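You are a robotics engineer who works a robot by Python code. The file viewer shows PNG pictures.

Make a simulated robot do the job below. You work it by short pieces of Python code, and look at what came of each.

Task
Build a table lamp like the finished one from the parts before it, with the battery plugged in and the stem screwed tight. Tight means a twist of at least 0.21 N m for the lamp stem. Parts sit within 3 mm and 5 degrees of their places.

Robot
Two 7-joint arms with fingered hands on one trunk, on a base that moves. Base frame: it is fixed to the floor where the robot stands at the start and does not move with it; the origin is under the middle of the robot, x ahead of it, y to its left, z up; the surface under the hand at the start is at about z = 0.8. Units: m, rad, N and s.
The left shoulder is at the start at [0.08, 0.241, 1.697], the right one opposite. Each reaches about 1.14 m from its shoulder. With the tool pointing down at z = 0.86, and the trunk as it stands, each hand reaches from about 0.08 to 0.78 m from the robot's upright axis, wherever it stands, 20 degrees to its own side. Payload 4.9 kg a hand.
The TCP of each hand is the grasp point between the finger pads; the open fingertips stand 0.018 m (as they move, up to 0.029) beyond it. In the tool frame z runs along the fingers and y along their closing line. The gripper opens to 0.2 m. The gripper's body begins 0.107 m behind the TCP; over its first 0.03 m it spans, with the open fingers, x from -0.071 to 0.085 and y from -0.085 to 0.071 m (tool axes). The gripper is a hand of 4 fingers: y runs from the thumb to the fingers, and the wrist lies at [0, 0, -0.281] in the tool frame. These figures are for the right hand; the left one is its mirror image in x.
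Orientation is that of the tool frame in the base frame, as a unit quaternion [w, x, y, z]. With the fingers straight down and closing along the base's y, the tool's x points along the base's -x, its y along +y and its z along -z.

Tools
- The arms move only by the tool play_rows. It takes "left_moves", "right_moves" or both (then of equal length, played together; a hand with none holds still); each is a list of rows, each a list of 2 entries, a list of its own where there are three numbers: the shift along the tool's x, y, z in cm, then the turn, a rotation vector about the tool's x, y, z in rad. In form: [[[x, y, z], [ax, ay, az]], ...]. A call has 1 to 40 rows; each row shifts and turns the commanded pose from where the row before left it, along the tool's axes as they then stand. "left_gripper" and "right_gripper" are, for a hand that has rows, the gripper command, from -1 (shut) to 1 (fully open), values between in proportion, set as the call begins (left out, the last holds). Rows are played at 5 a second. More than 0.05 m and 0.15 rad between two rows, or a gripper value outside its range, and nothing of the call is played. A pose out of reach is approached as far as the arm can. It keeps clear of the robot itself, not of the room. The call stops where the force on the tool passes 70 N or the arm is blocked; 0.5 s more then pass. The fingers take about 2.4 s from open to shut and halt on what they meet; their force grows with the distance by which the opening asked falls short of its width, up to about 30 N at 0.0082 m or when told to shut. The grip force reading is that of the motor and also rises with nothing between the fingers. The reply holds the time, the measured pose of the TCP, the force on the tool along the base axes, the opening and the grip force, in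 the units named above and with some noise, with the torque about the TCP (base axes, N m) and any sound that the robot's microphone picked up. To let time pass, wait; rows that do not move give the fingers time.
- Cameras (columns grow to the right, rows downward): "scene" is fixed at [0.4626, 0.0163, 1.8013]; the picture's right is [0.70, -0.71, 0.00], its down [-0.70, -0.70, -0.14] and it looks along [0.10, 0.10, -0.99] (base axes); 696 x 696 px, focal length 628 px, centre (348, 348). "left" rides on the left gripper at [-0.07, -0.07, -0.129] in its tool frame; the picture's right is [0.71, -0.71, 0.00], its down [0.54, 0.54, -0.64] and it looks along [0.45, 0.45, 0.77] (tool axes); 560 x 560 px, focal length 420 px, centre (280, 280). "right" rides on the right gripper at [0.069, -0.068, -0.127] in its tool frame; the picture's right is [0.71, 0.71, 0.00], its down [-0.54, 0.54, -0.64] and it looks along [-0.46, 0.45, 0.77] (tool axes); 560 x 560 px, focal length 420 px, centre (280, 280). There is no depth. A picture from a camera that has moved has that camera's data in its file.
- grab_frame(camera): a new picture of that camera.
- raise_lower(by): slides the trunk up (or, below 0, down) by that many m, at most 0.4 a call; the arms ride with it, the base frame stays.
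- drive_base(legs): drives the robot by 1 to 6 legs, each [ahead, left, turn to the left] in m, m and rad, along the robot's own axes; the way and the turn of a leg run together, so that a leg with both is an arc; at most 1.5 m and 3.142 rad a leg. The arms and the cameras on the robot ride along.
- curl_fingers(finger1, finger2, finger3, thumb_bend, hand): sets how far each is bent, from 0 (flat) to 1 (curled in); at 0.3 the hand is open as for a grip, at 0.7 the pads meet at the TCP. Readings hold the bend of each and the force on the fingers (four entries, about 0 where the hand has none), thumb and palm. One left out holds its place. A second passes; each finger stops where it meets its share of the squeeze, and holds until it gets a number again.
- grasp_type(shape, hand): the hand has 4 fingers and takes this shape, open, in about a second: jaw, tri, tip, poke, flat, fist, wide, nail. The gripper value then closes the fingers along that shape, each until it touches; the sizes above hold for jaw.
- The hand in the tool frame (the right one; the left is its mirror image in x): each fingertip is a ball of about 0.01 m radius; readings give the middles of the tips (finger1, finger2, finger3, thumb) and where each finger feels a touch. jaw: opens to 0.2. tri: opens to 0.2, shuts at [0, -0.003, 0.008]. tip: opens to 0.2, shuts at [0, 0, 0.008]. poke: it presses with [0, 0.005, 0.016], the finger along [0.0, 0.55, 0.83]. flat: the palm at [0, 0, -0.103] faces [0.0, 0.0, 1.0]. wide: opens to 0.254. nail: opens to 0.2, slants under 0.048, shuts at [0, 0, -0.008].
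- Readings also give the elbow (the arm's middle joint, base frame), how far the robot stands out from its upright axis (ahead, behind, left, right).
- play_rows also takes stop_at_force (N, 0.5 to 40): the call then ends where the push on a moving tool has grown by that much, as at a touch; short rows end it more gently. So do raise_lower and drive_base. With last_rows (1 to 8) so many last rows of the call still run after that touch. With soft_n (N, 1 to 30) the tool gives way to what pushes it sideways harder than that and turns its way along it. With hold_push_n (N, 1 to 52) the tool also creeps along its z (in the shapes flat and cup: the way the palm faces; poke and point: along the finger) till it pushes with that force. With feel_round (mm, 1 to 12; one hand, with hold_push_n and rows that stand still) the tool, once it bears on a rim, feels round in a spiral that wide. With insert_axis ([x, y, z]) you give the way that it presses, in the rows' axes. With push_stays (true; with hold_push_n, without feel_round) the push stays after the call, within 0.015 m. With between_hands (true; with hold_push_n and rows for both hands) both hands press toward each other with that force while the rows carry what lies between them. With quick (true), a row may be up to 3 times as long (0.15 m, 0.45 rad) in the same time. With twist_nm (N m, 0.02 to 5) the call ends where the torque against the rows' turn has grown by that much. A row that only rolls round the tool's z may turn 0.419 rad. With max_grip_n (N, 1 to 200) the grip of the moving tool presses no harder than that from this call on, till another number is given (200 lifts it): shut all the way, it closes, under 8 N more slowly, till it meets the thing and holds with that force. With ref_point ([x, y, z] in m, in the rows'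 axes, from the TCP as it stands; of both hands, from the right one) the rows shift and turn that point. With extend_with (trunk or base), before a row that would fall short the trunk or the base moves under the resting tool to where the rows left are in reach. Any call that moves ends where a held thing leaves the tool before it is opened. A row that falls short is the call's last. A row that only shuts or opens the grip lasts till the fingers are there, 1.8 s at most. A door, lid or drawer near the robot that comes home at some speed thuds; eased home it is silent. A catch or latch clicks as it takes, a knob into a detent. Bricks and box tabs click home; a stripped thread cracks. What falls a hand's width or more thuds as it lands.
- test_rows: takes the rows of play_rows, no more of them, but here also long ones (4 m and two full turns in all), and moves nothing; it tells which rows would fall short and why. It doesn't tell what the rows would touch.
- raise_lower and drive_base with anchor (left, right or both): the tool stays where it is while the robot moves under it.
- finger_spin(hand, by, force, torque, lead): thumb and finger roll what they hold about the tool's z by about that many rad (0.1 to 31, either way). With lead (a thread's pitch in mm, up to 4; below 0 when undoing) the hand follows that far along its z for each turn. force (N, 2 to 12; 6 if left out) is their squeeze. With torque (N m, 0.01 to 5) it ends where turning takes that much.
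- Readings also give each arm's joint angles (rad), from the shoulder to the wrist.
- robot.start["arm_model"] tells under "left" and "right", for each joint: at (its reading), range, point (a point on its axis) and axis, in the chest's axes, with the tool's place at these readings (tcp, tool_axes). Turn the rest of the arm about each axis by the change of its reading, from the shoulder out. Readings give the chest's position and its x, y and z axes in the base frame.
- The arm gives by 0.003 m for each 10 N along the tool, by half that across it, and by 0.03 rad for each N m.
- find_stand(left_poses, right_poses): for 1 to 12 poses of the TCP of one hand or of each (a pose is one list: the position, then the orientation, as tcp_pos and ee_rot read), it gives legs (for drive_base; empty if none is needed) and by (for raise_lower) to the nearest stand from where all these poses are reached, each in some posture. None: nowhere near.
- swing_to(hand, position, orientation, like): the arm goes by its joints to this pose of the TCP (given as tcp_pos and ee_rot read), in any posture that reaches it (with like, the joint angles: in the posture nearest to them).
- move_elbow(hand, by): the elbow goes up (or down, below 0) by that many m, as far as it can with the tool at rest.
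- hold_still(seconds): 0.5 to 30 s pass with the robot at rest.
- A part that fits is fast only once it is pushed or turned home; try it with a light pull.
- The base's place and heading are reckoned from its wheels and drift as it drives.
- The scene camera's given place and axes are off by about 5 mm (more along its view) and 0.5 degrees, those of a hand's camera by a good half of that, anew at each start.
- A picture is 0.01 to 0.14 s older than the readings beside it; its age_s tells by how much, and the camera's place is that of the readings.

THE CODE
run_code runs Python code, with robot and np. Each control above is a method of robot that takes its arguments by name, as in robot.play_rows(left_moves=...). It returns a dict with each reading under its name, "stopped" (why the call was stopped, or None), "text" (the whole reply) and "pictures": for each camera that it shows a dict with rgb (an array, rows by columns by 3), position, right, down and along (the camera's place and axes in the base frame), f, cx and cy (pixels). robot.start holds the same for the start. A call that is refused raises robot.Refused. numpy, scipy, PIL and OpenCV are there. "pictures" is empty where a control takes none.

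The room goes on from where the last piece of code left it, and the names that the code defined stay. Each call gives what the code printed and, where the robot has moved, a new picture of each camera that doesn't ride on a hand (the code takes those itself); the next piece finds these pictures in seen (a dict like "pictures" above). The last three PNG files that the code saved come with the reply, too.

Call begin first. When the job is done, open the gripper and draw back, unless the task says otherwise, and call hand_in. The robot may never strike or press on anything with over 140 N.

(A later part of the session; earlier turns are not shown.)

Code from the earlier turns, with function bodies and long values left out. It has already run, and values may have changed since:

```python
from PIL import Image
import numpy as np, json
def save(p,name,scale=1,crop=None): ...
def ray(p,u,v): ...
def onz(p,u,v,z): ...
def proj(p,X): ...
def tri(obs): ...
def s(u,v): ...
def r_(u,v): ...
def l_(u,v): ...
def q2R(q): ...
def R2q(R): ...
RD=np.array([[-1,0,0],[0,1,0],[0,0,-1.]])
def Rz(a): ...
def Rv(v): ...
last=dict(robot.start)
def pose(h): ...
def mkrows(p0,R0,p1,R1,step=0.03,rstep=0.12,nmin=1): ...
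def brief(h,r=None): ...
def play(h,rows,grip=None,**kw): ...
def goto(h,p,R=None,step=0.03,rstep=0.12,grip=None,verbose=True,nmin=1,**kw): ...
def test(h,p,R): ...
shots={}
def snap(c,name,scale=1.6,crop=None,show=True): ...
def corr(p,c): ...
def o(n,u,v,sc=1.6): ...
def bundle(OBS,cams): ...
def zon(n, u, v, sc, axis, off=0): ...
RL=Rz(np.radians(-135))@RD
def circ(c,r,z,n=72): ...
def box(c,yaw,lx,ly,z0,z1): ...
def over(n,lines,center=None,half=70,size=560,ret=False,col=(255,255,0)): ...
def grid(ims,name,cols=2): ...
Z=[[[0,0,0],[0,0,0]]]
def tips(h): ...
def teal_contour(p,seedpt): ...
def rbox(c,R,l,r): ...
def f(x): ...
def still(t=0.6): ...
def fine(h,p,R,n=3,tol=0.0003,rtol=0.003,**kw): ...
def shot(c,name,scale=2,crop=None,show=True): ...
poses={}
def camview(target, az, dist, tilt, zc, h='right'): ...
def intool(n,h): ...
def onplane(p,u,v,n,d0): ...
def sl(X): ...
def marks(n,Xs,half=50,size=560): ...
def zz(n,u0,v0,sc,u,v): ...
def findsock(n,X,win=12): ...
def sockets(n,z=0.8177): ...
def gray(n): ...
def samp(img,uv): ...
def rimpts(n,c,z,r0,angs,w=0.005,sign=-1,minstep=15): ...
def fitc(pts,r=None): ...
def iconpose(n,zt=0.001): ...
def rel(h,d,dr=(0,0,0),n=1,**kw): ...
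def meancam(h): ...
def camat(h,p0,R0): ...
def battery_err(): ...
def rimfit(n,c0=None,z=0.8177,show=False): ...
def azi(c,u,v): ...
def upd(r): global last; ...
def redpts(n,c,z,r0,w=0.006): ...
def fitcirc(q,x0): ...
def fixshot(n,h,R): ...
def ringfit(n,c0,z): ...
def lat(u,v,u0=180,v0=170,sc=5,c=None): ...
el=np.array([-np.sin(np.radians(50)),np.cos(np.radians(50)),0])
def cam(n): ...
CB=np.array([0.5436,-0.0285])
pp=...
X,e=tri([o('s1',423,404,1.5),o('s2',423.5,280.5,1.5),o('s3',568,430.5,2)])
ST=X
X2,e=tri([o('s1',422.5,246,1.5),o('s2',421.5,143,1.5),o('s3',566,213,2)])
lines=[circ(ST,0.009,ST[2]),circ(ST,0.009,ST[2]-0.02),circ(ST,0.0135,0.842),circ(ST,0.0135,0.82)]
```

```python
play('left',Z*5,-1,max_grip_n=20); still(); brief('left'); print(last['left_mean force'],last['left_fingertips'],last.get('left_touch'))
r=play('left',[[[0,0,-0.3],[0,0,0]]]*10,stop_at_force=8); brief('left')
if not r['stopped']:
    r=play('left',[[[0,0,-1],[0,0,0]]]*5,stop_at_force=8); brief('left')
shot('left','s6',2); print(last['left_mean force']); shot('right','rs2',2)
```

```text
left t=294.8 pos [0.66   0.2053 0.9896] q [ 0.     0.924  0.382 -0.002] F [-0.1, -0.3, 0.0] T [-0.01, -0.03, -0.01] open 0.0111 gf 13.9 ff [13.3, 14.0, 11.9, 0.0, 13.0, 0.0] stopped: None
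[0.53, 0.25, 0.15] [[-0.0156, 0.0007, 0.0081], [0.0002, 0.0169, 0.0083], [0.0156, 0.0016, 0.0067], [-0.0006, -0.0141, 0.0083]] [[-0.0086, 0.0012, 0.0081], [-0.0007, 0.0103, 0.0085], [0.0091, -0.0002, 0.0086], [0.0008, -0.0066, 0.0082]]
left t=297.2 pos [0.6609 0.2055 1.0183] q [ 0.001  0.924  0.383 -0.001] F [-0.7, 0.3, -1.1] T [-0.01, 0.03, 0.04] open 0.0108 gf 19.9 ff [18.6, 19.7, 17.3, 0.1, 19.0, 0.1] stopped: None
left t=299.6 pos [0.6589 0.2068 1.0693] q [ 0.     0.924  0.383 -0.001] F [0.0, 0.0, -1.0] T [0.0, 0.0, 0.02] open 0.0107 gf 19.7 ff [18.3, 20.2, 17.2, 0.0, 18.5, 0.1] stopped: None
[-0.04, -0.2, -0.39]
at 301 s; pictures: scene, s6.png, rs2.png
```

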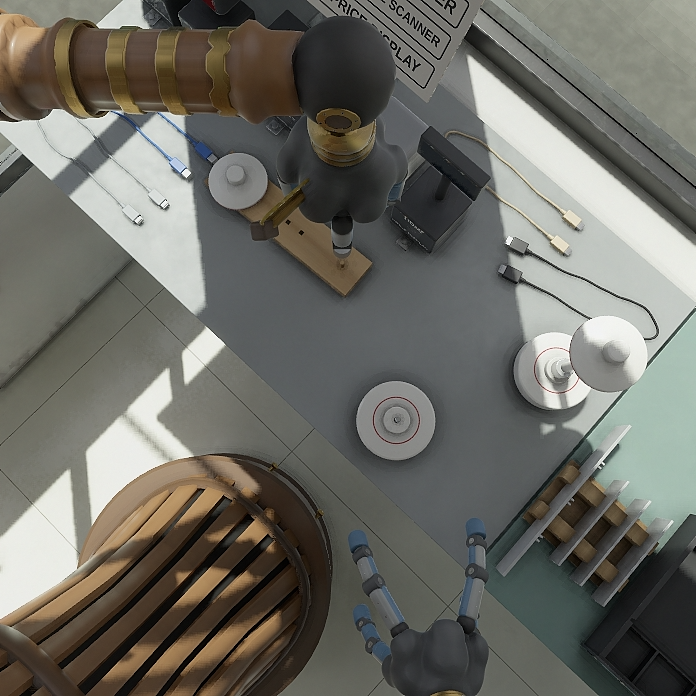

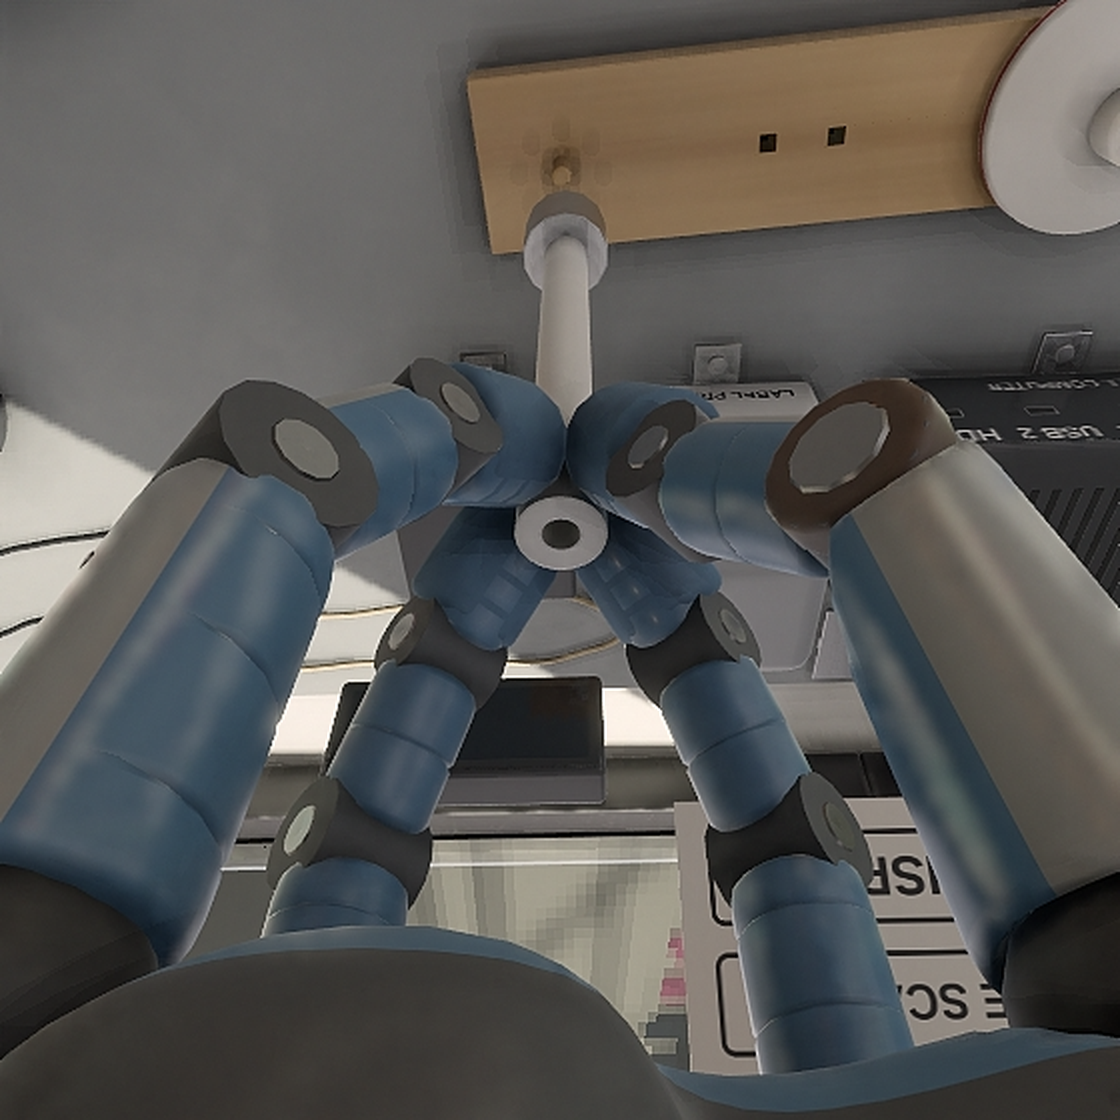

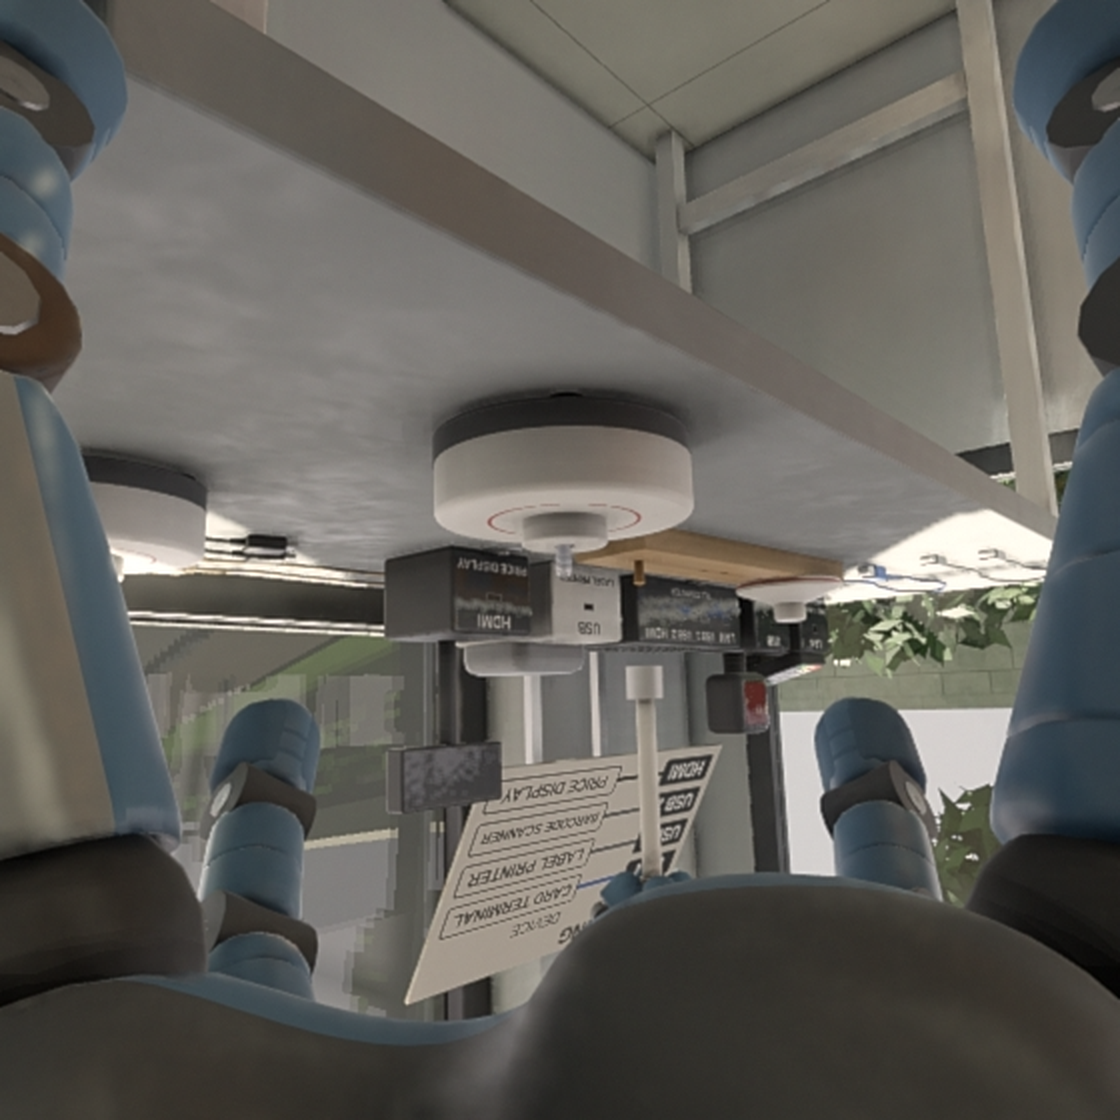

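```python
def Ryaw(a): return Rz(np.radians(a))@RD
goto('left',[0.58,0.10,1.07],RL,step=0.02)
goto('left',[CB[0],CB[1],1.06],Ryaw(-175),step=0.02)
print(last['left_joint angles'],last['left_elbow'],last["left joints allow a turn about the tool's z of"])
def spin(h,deg,dz=0,rate=0.12,**kw):
    n=int(np.ceil(abs(np.radians(deg))/rate))
    rows=[[[0,0,float(dz*100/n)],[0,0,float(np.radians(deg)/n)]]]*n
    for i in range(0,n,40):
        r=play(h,rows[i:i+40],**kw)
        if r['stopped']: break
    return r
ims=[]
for i in range(3):
    if i: spin('left',-90); brief('left')
    shot('right','rt%d'%i,show=False); shot('left','lt%d'%i,show=False)
    ims.append(Image.fromarray(np.asarray(shots['rt%d'%i]['rgb']).astype(np.uint8)).crop((255,250,315,450)).resize((360,1200),Image.LANCZOS))
print(last['left_joint angles'],last['left_elbow'],last.get("left joints allow a turn about the tool's z of"))
grid(ims,'g1',3); save(shots['lt2'],'lt2.png',2)
```

```text
left t=302.7 pos [0.5812 0.0989 1.0705] q [ 0.     0.924  0.382 -0.001] F [0.4, 0.1, -0.6] T [-0.01, 0.02, -0.01] open 0.0108 gf 20.4 ff [18.8, 19.9, 16.7, 0.0, 17.5, 0.0] stopped: None
left t=304.6 pos [ 0.544  -0.0305  1.0596] q [0.    0.999 0.045 0.003] F [-1.1, -0.2, -1.0] T [0.0, -0.04, 0.05] open 0.0108 gf 19.9 ff [18.9, 19.8, 16.8, 0.0, 17.4, 0.1] stopped: None
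[0.459, 1.045, -1.641, 1.901, 1.038, -1.674, -0.049] [0.4466, 0.3749, 1.3168] [3.142, -3.316]
left t=309.0 pos [ 0.544  -0.0283  1.0578] q [0.    0.674 0.738 0.004] F [0.2, -0.2, -0.9] T [0.01, 0.0, 0.0] open 0.0114 gf 19.3 ff [20.7, 22.2, 17.5, 0.0, 17.6, 0.0] stopped: None
left t=313.4 pos [ 0.5439 -0.0278  1.0583] q [ 0.002 -0.048  0.999  0.002] F [-0.4, -0.1, 0.0] T [-0.02, 0.02, 0.03] open 0.0114 gf 20.5 ff [20.7, 22.0, 17.5, 0.0, 16.9, 0.0] stopped: None
[0.45, 0.81, -1.447, 1.894, 0.845, -1.88, 2.937] [0.3924, 0.3483, 1.2398] None
at 315 s; pictures: scene, g1.png, lt2.png
```

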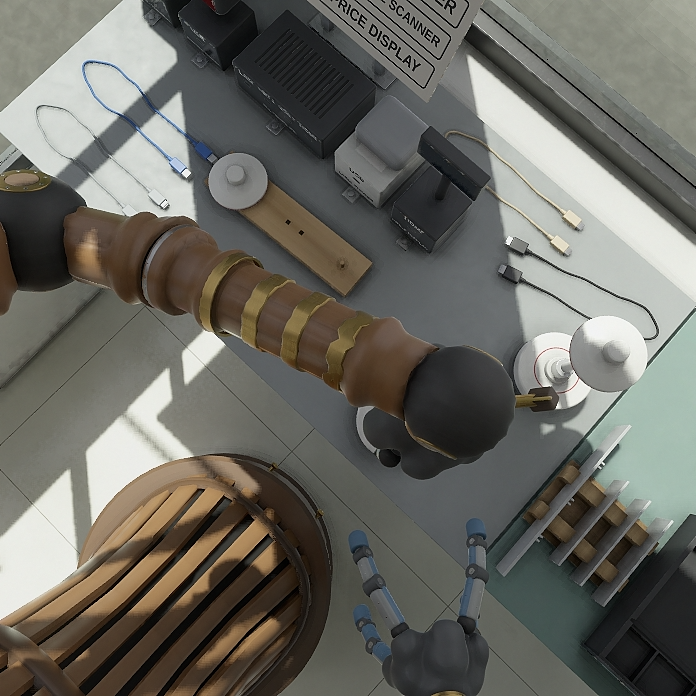

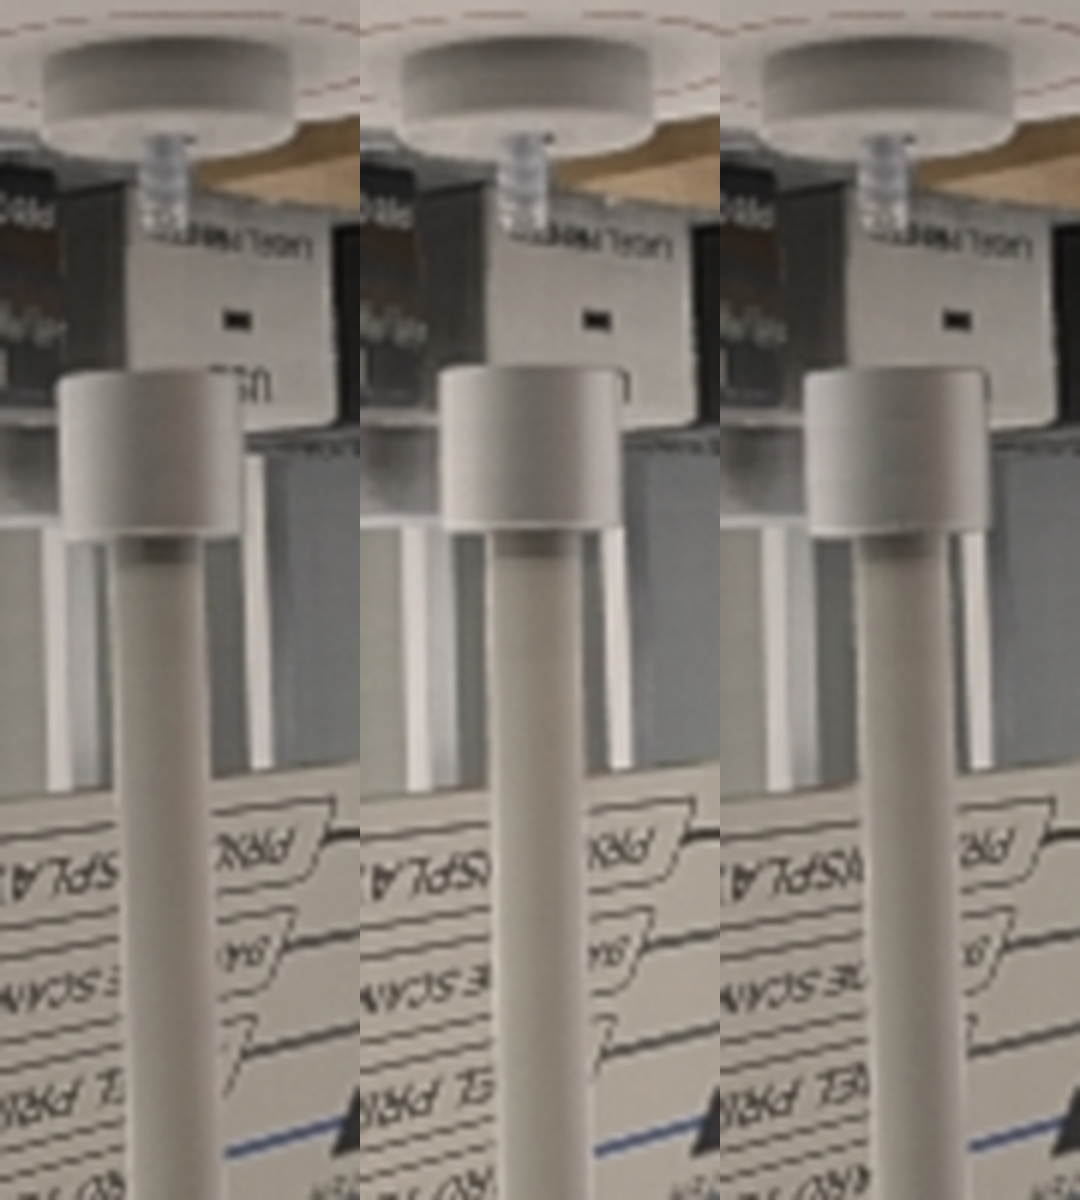

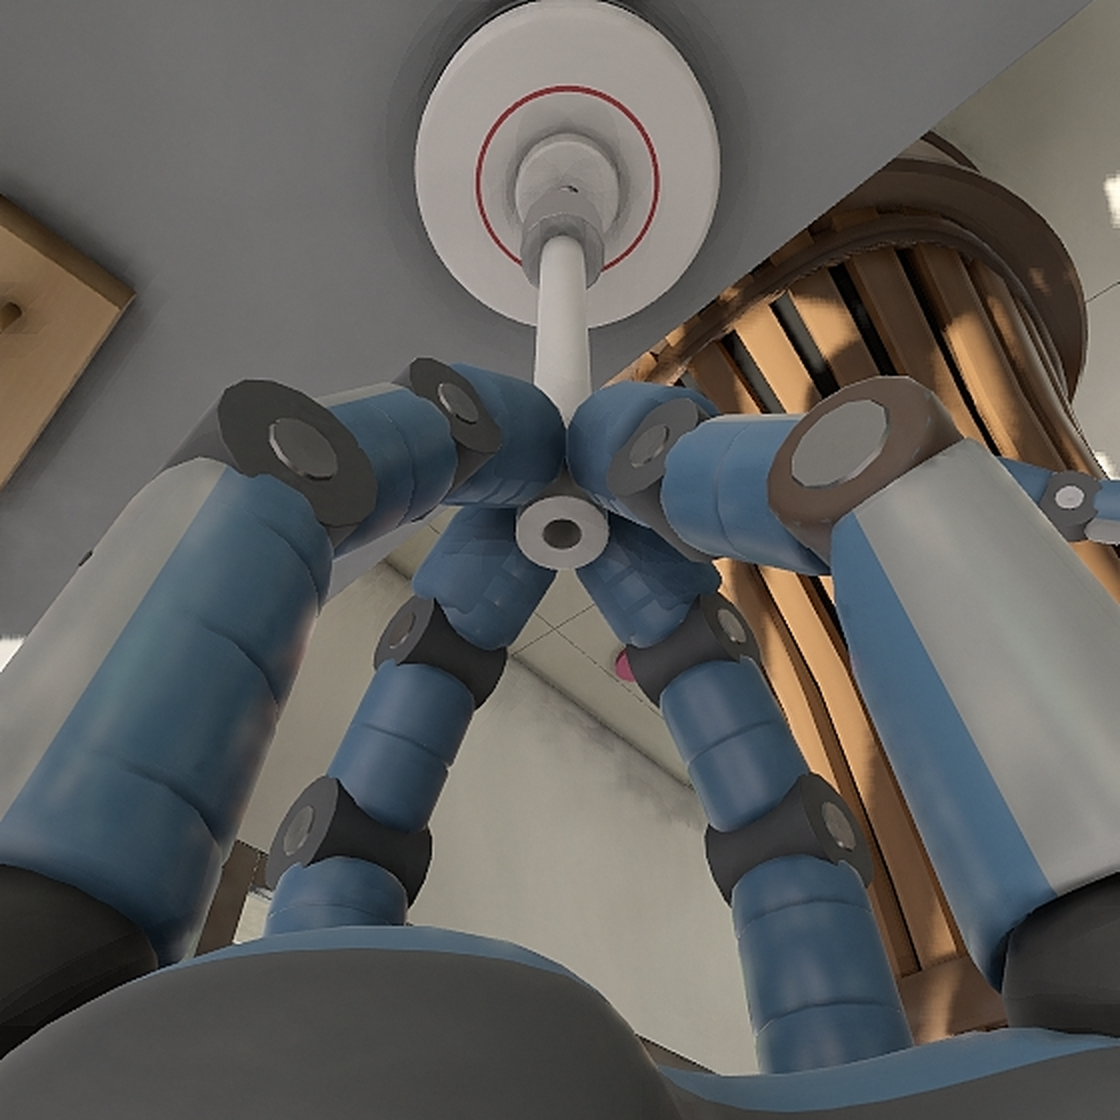

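```python
cr=cam('rt2')
L2=lambda u,v: lat(u,v,255,250,6)
print('stud',L2(163,228),'boss',(L2(45,110)+L2(293,110))/2,'collar bottom',(L2(85,376)+L2(268,372))/2,'collar top',(L2(88,533)+L2(271,530))/2,'rod',(L2(153,1150)+L2(249,1150))/2)
spin('left',12)
rel('left',[0,0,-0.015],n=4,stop_at_force=3); brief('left')
def stemviews(tag):
    shot('right','r'+tag,show=False); shot('left','l'+tag,show=False)
    a=Image.fromarray(np.asarray(shots['r'+tag]['rgb']).astype(np.uint8)).crop((250,240,320,350)).resize((700,1100),Image.LANCZOS)
    b=Image.fromarray(np.asarray(shots['l'+tag]['rgb']).astype(np.uint8)).crop((248,60,318,170)).resize((700,1100),Image.LANCZOS)
    grid([a,b],'g1',2)
stemviews('t3')
```

```text
stud [339.8161   0.8689] boss [341.3644   0.8505] collar bottom [341.1145   0.8916] collar top [340.7413   0.9155] rod [340.7648   1.0048]
left t=316.7 pos [ 0.543  -0.0294  1.0445] q [0.003 0.06  0.998 0.003] F [-0.5, 0.2, -0.2] T [0.02, 0.01, 0.01] open 0.0114 gf 19.0 ff [20.4, 21.6, 18.0, 0.1, 17.3, 0.0] stopped: None
at 318 s; pictures: scene, g1.png
```

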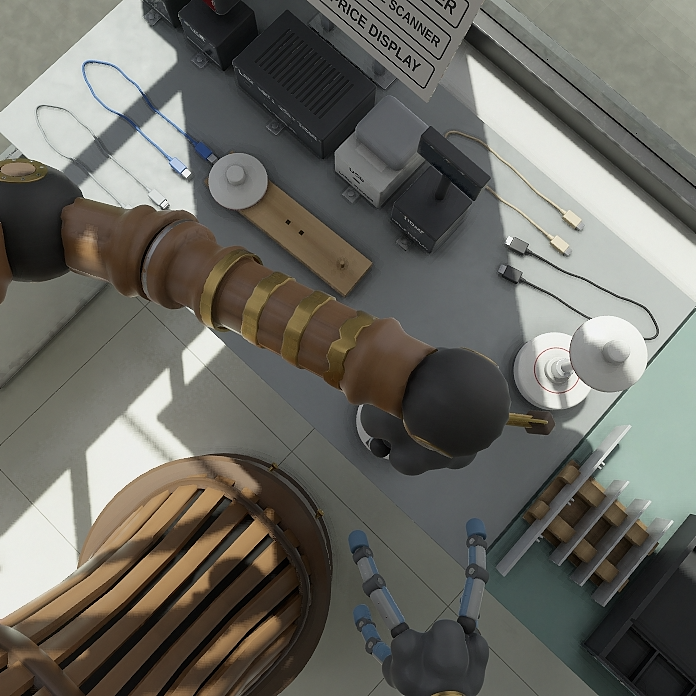

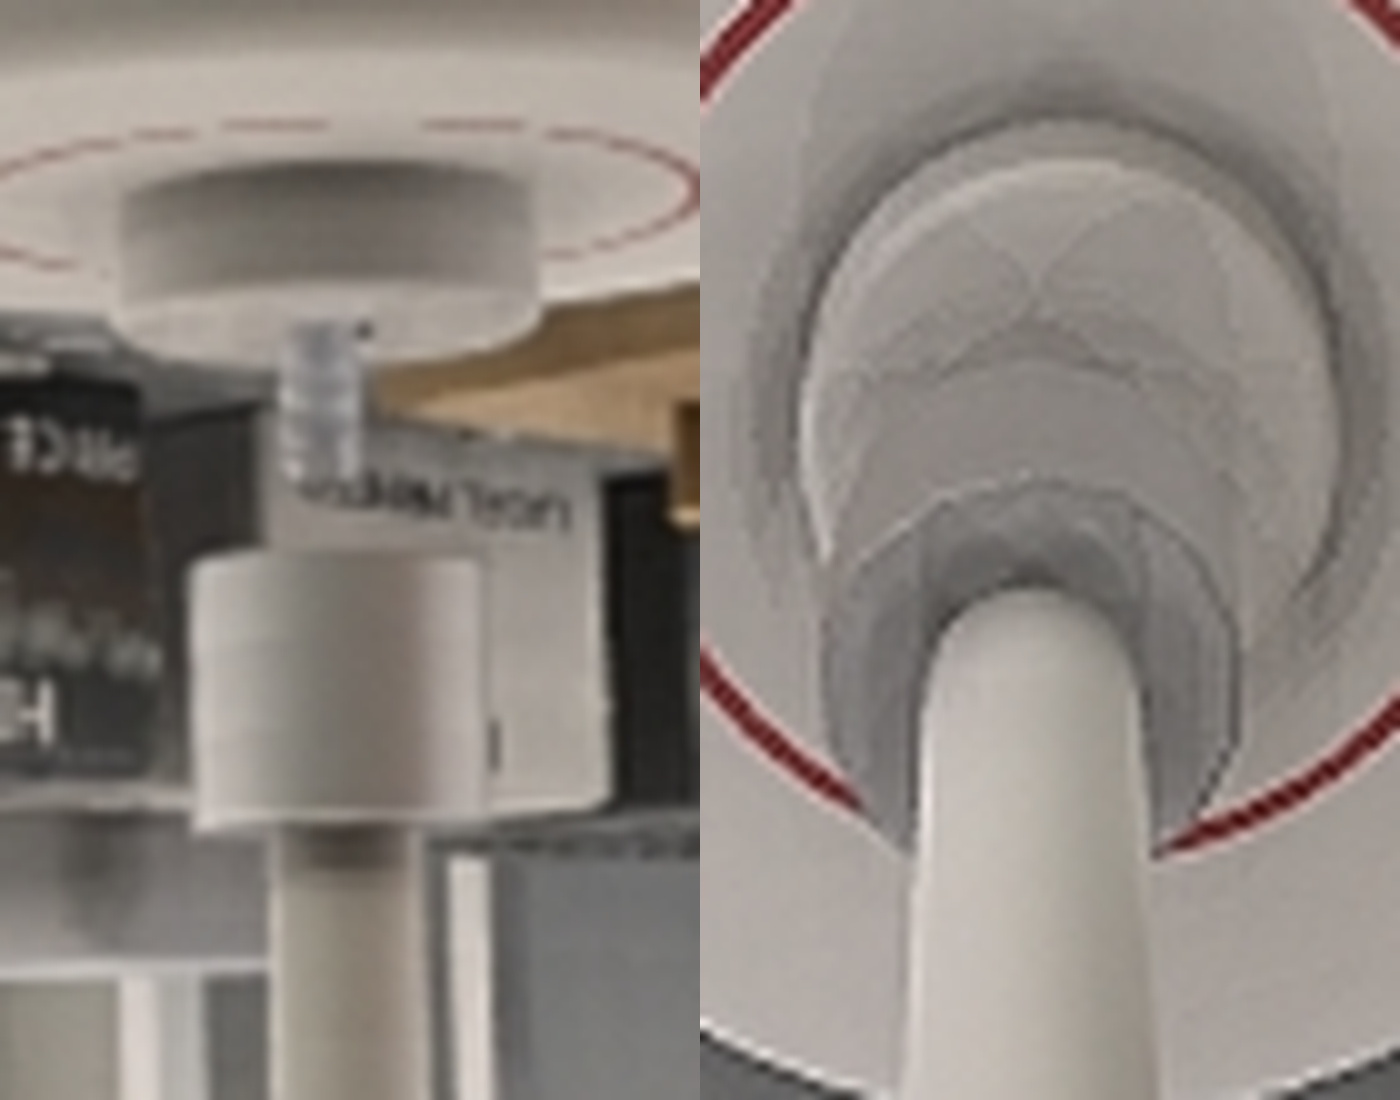

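```python
def solve2(azl,dl,dr):
    A=np.array([[np.cos(np.radians(azl)),np.sin(np.radians(azl))],el[:2]]); return np.r_[np.linalg.solve(A,[dl,dr]),0]/1000
d=solve2(218,2.2,-1.4); print(d)
rel('left',d+[0,0,-0.004],n=2,stop_at_force=3); brief('left')
stemviews('t4')
```

```text
[-0.0006 -0.0029  0.    ]
left t=318.6 pos [ 0.5425 -0.0316  1.0408] q [0.003 0.06  0.998 0.003] F [0.5, -0.2, 0.1] T [0.01, -0.01, -0.01] open 0.0114 gf 20.1 ff [20.4, 21.6, 18.0, 0.0, 17.4, 0.1] stopped: None
at 320 s; pictures: scene, g1.png
```

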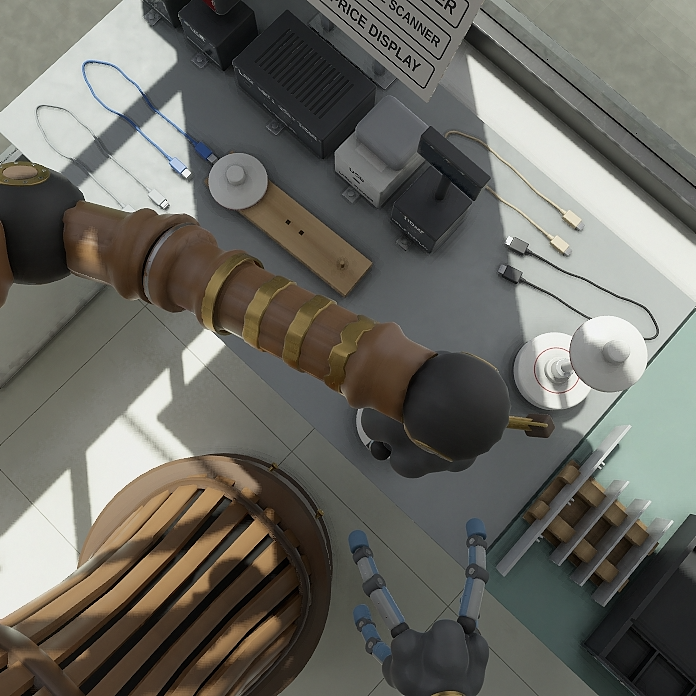

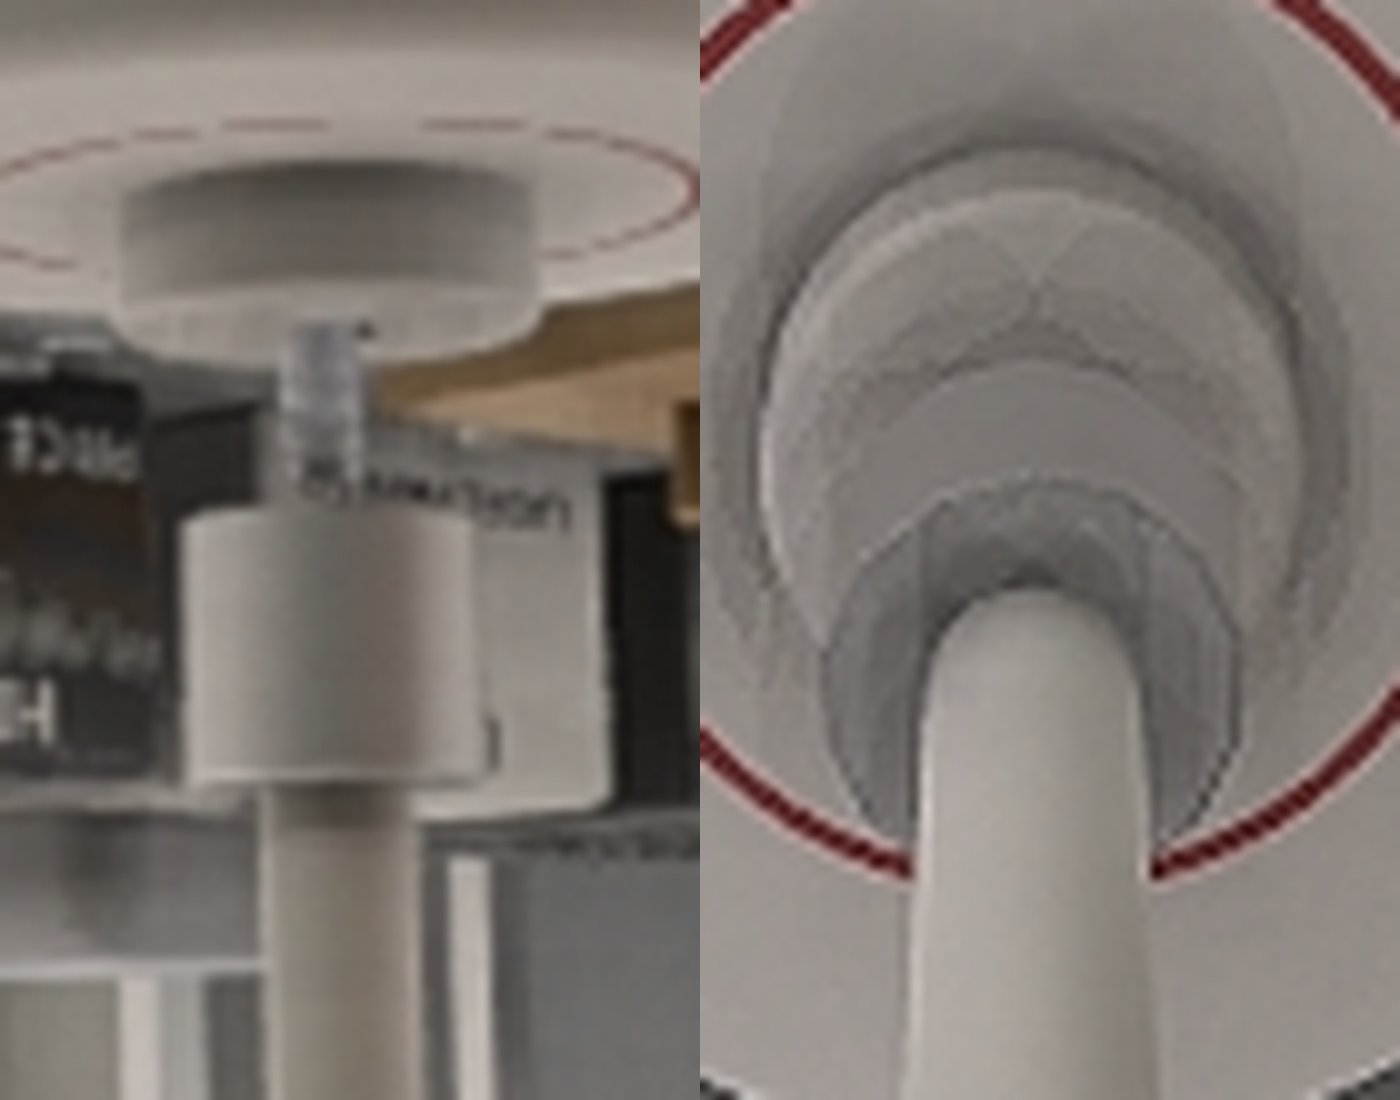

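```python
d=solve2(218,-0.6,-0.4); print(d)
rel('left',d+[0,0,-0.001]); still(0.5)
r=play('left',[[[0,0,0.08],[0,0,0]]]*24,stop_at_force=3); brief('left')
stemviews('t5'); print(last['left_mean force'])
```

```text
[0.0006 0.0001 0.    ]
left t=324.3 pos [ 0.5445 -0.0326  1.0278] q [0.003 0.06  0.998 0.003] F [-1.7, 1.5, -0.4] T [0.0, 0.01, 0.0] open 0.0113 gf 19.8 ff [19.6, 22.0, 18.7, 0.0, 16.8, 0.1] stopped: stopped in row 15 (left hand): the force on the tool changed by as much as was asked; the commanded pose now lies on the row's line, as far along as the tool got
[-1.3, 1.79, -1.04]
at 326 s; pictures: scene, g1.png
```

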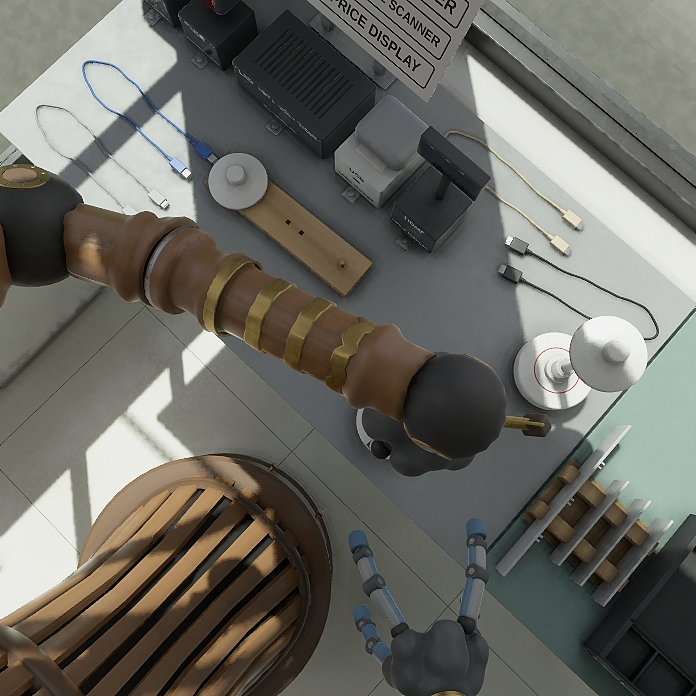

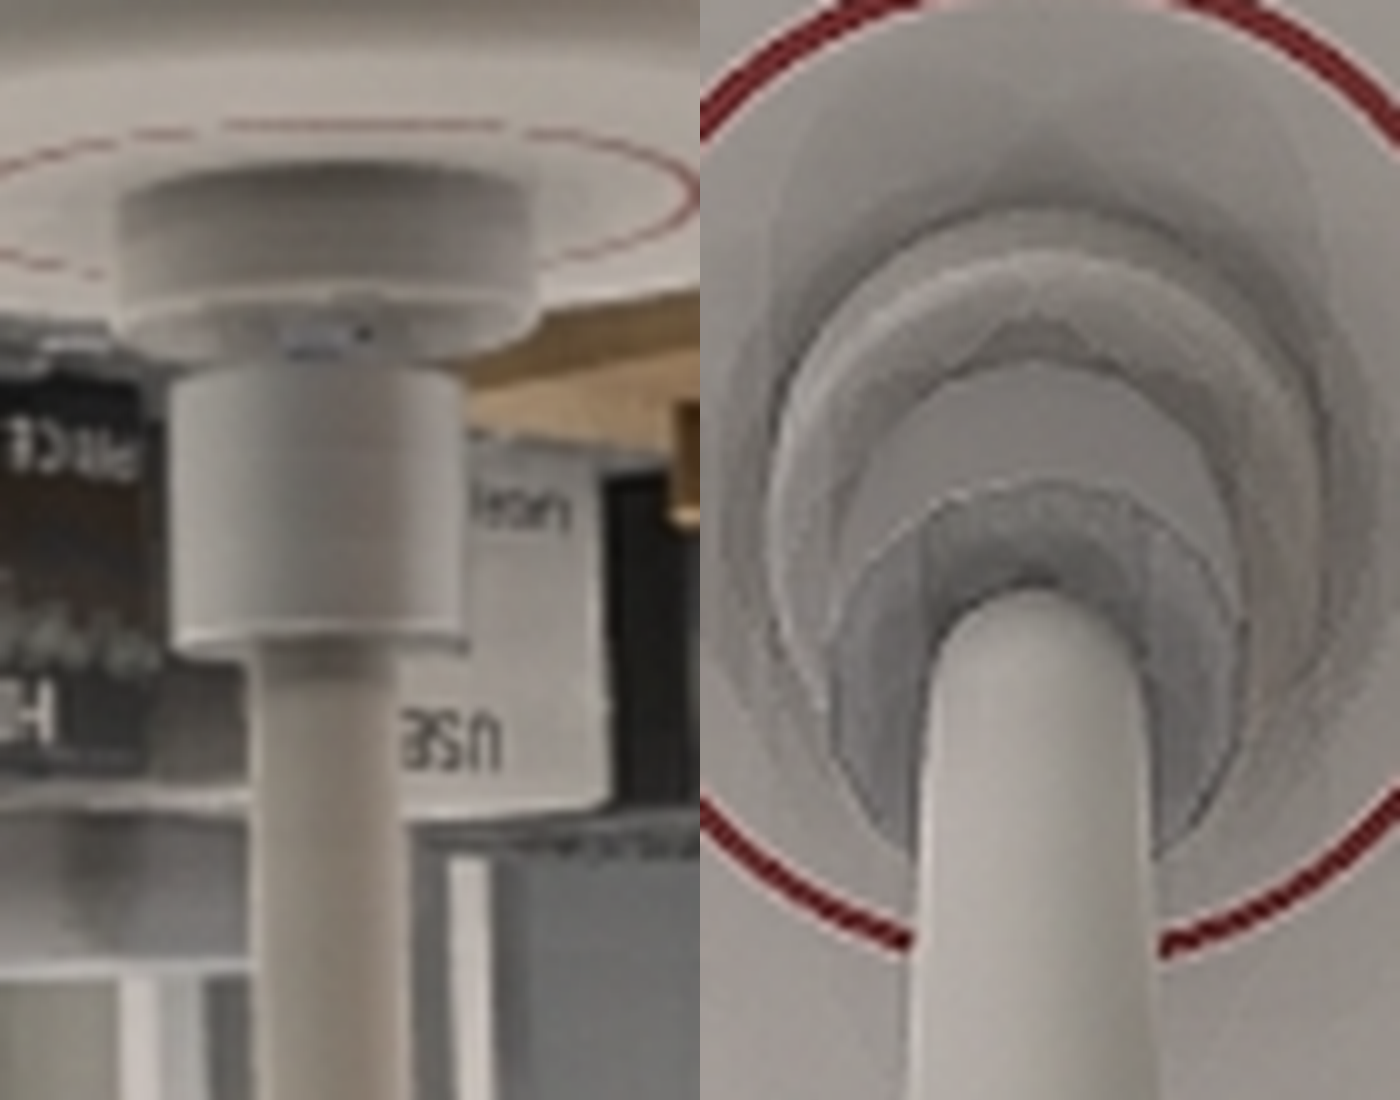

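```python
def ft(h='left',n=4):
    F=[];T=[]
    for i in range(n):
        still(0.5); F.append(last[h+'_mean force']); T.append(last[h+'_ft_torque'])
    return np.mean(F,0),np.mean(T,0)
print(ft())
rel('left',[-0.0005,0.0007,0]); print(ft())
print(last['left_fingertips'])
r=play('left',[[[0,0,0.05],[0,0,0]]]*4,stop_at_force=3); brief('left'); print(ft())
```

```text
(array([-1.6325,  1.7075, -0.72  ]), array([ 0.0075,  0.0075, -0.0025]))
(array([-0.3125,  1.39  , -1.2725]), array([ 0.005 , -0.005 ,  0.0125]))
[[-0.0156, 0.0007, 0.0081], [0.0006, 0.0168, 0.0077], [0.0157, -0.0001, 0.0071], [-0.0005, -0.0129, 0.0084]]
left t=331.3 pos [ 0.5435 -0.0306  1.0265] q [0.003 0.06  0.998 0.003] F [-0.8, 1.1, -0.6] T [0.04, -0.01, -0.01] open 0.0113 gf 20.2 ff [19.8, 21.9, 18.4, 0.1, 16.7, 0.0] stopped: stopped in row 4 (left hand): the force on the tool changed by as much as was asked; the commanded pose now lies on the row's line, as far along as the tool got
(array([-1.1325,  1.55  , -0.5075]), array([ 0.0125, -0.0125,  0.0075]))
at 333 s; pictures: scene
```

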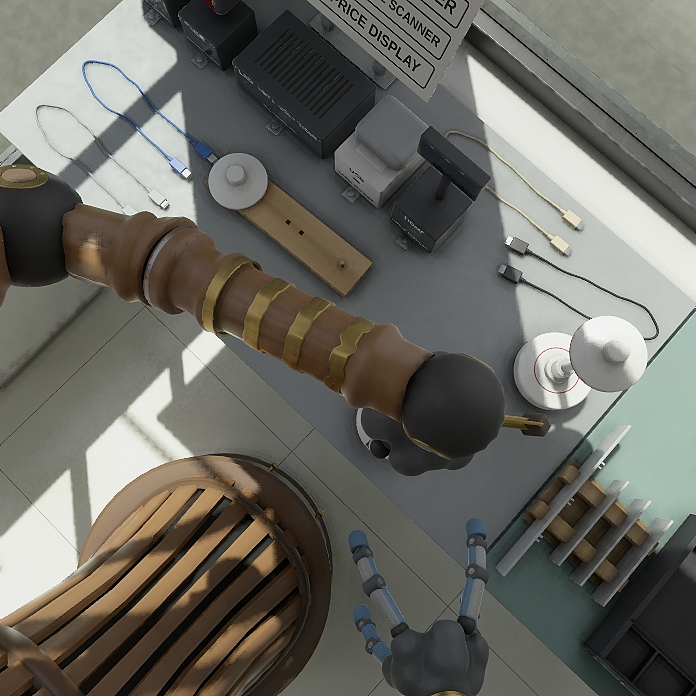

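```python
def relieve(h='left',n=6,tol=0.5,gain=0.0004,lim=0.0008):
    for i in range(n):
        F,T=ft(h,3); print('F',F,'T',T)
        if np.linalg.norm(F[:2])<tol: break
        d=np.r_[F[:2]*gain,0]; d*=min(1,lim/np.linalg.norm(d)); rel(h,d)
relieve()
stemviews('t6'); brief('left')
```

```text
F [-1.46  1.52 -0.69] T [ 0.0167 -0.0233  0.01  ]
F [0.0567 0.2133 1.8267] T [-0.0067 -0.0167  0.0033]
left t=338.2 pos [ 0.5446 -0.0298  1.0258] q [0.003 0.06  0.998 0.003] F [-0.5, -0.5, 1.6] T [-0.01, 0.0, 0.03] open 0.011 gf 20.3 ff [18.8, 21.3, 17.9, 0.0, 17.6, 0.0] stopped: None
at 338 s; pictures: scene, g1.png
```

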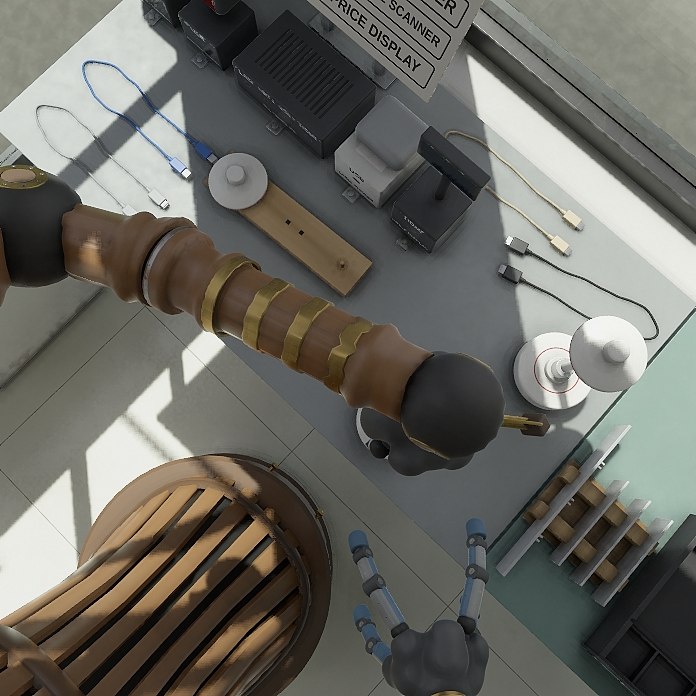

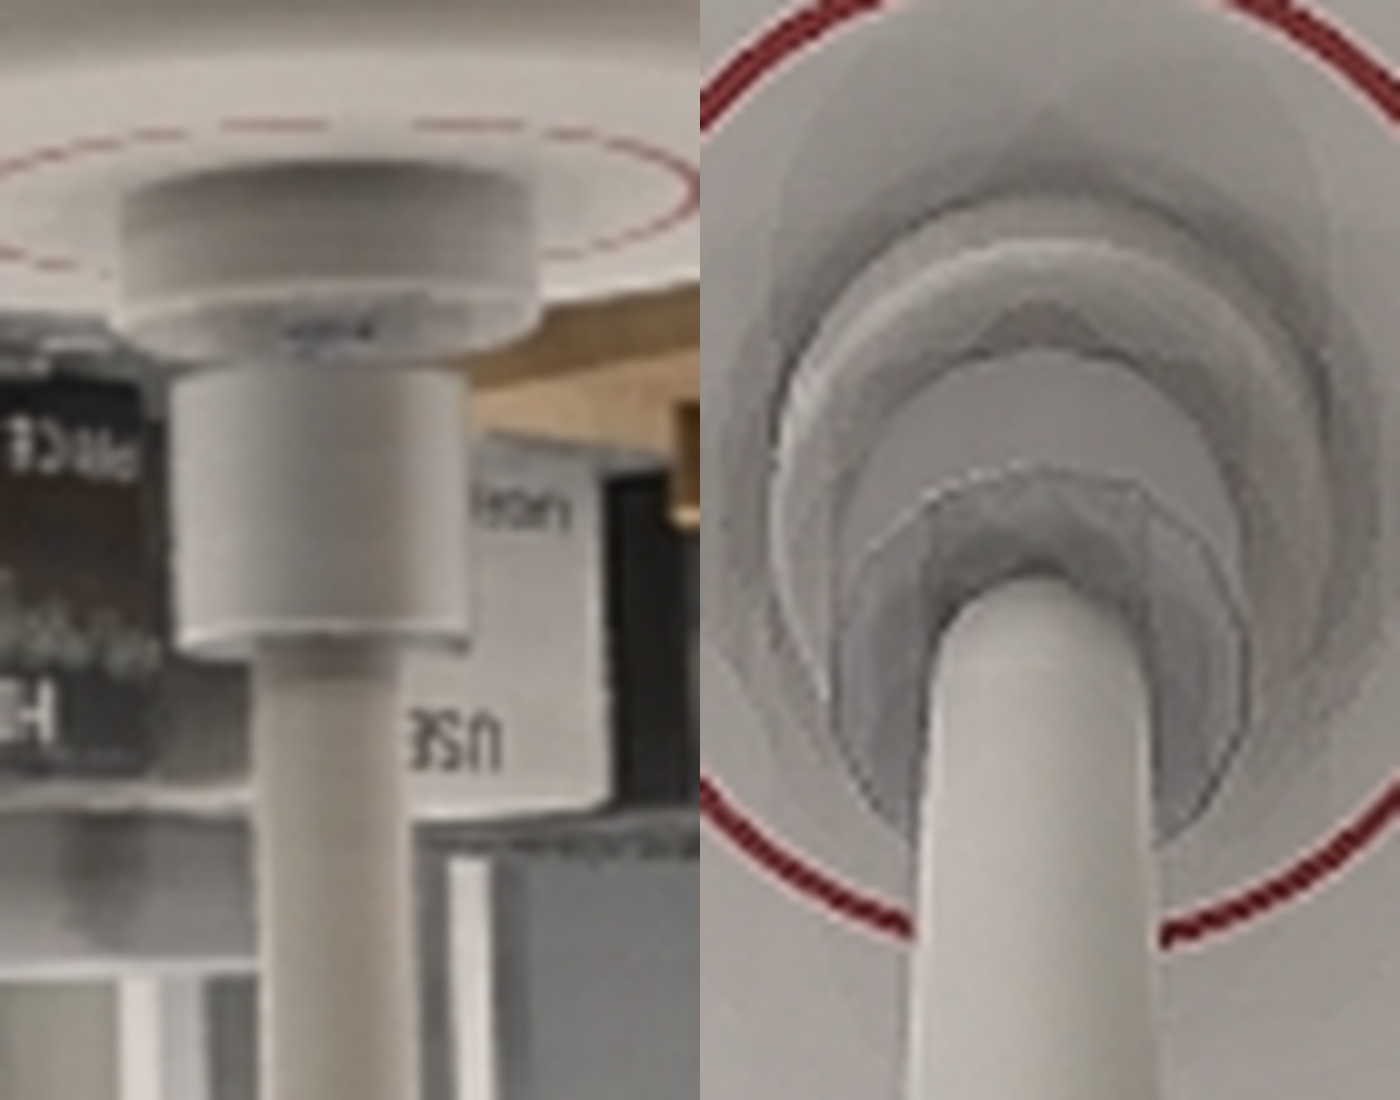

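```python
REF=[0.0,0.0014,0.0]
turned=0
for i in range(3):
    r=spin('left',30,dz=0.0001,rate=0.1,ref_point=REF,twist_nm=0.15); turned+=30
    F,T=ft('left',2); print(turned,r['stopped'],last['left_tcp_pos'],F,T,last['left_joint angles'][6])
    if r['stopped']: break
stemviews('t7'); save(shots['rt7'],'g2.png',5,(180,170,400,390))
```

```text
30 None [0.5414, -0.0303, 1.0271] [ 1.36  -1.325  2.155] [-0.06  -0.025  0.015] 2.274
60 None [0.541, -0.0287, 1.027] [ 1.66  -0.895  0.04 ] [-0.02  -0.005  0.015] 1.813
90 None [0.5415, -0.0285, 1.0269] [-1.27   1.405 -1.44 ] [ 0.02   0.03  -0.005] 1.34
at 347 s; pictures: scene, g1.png, g2.png
```

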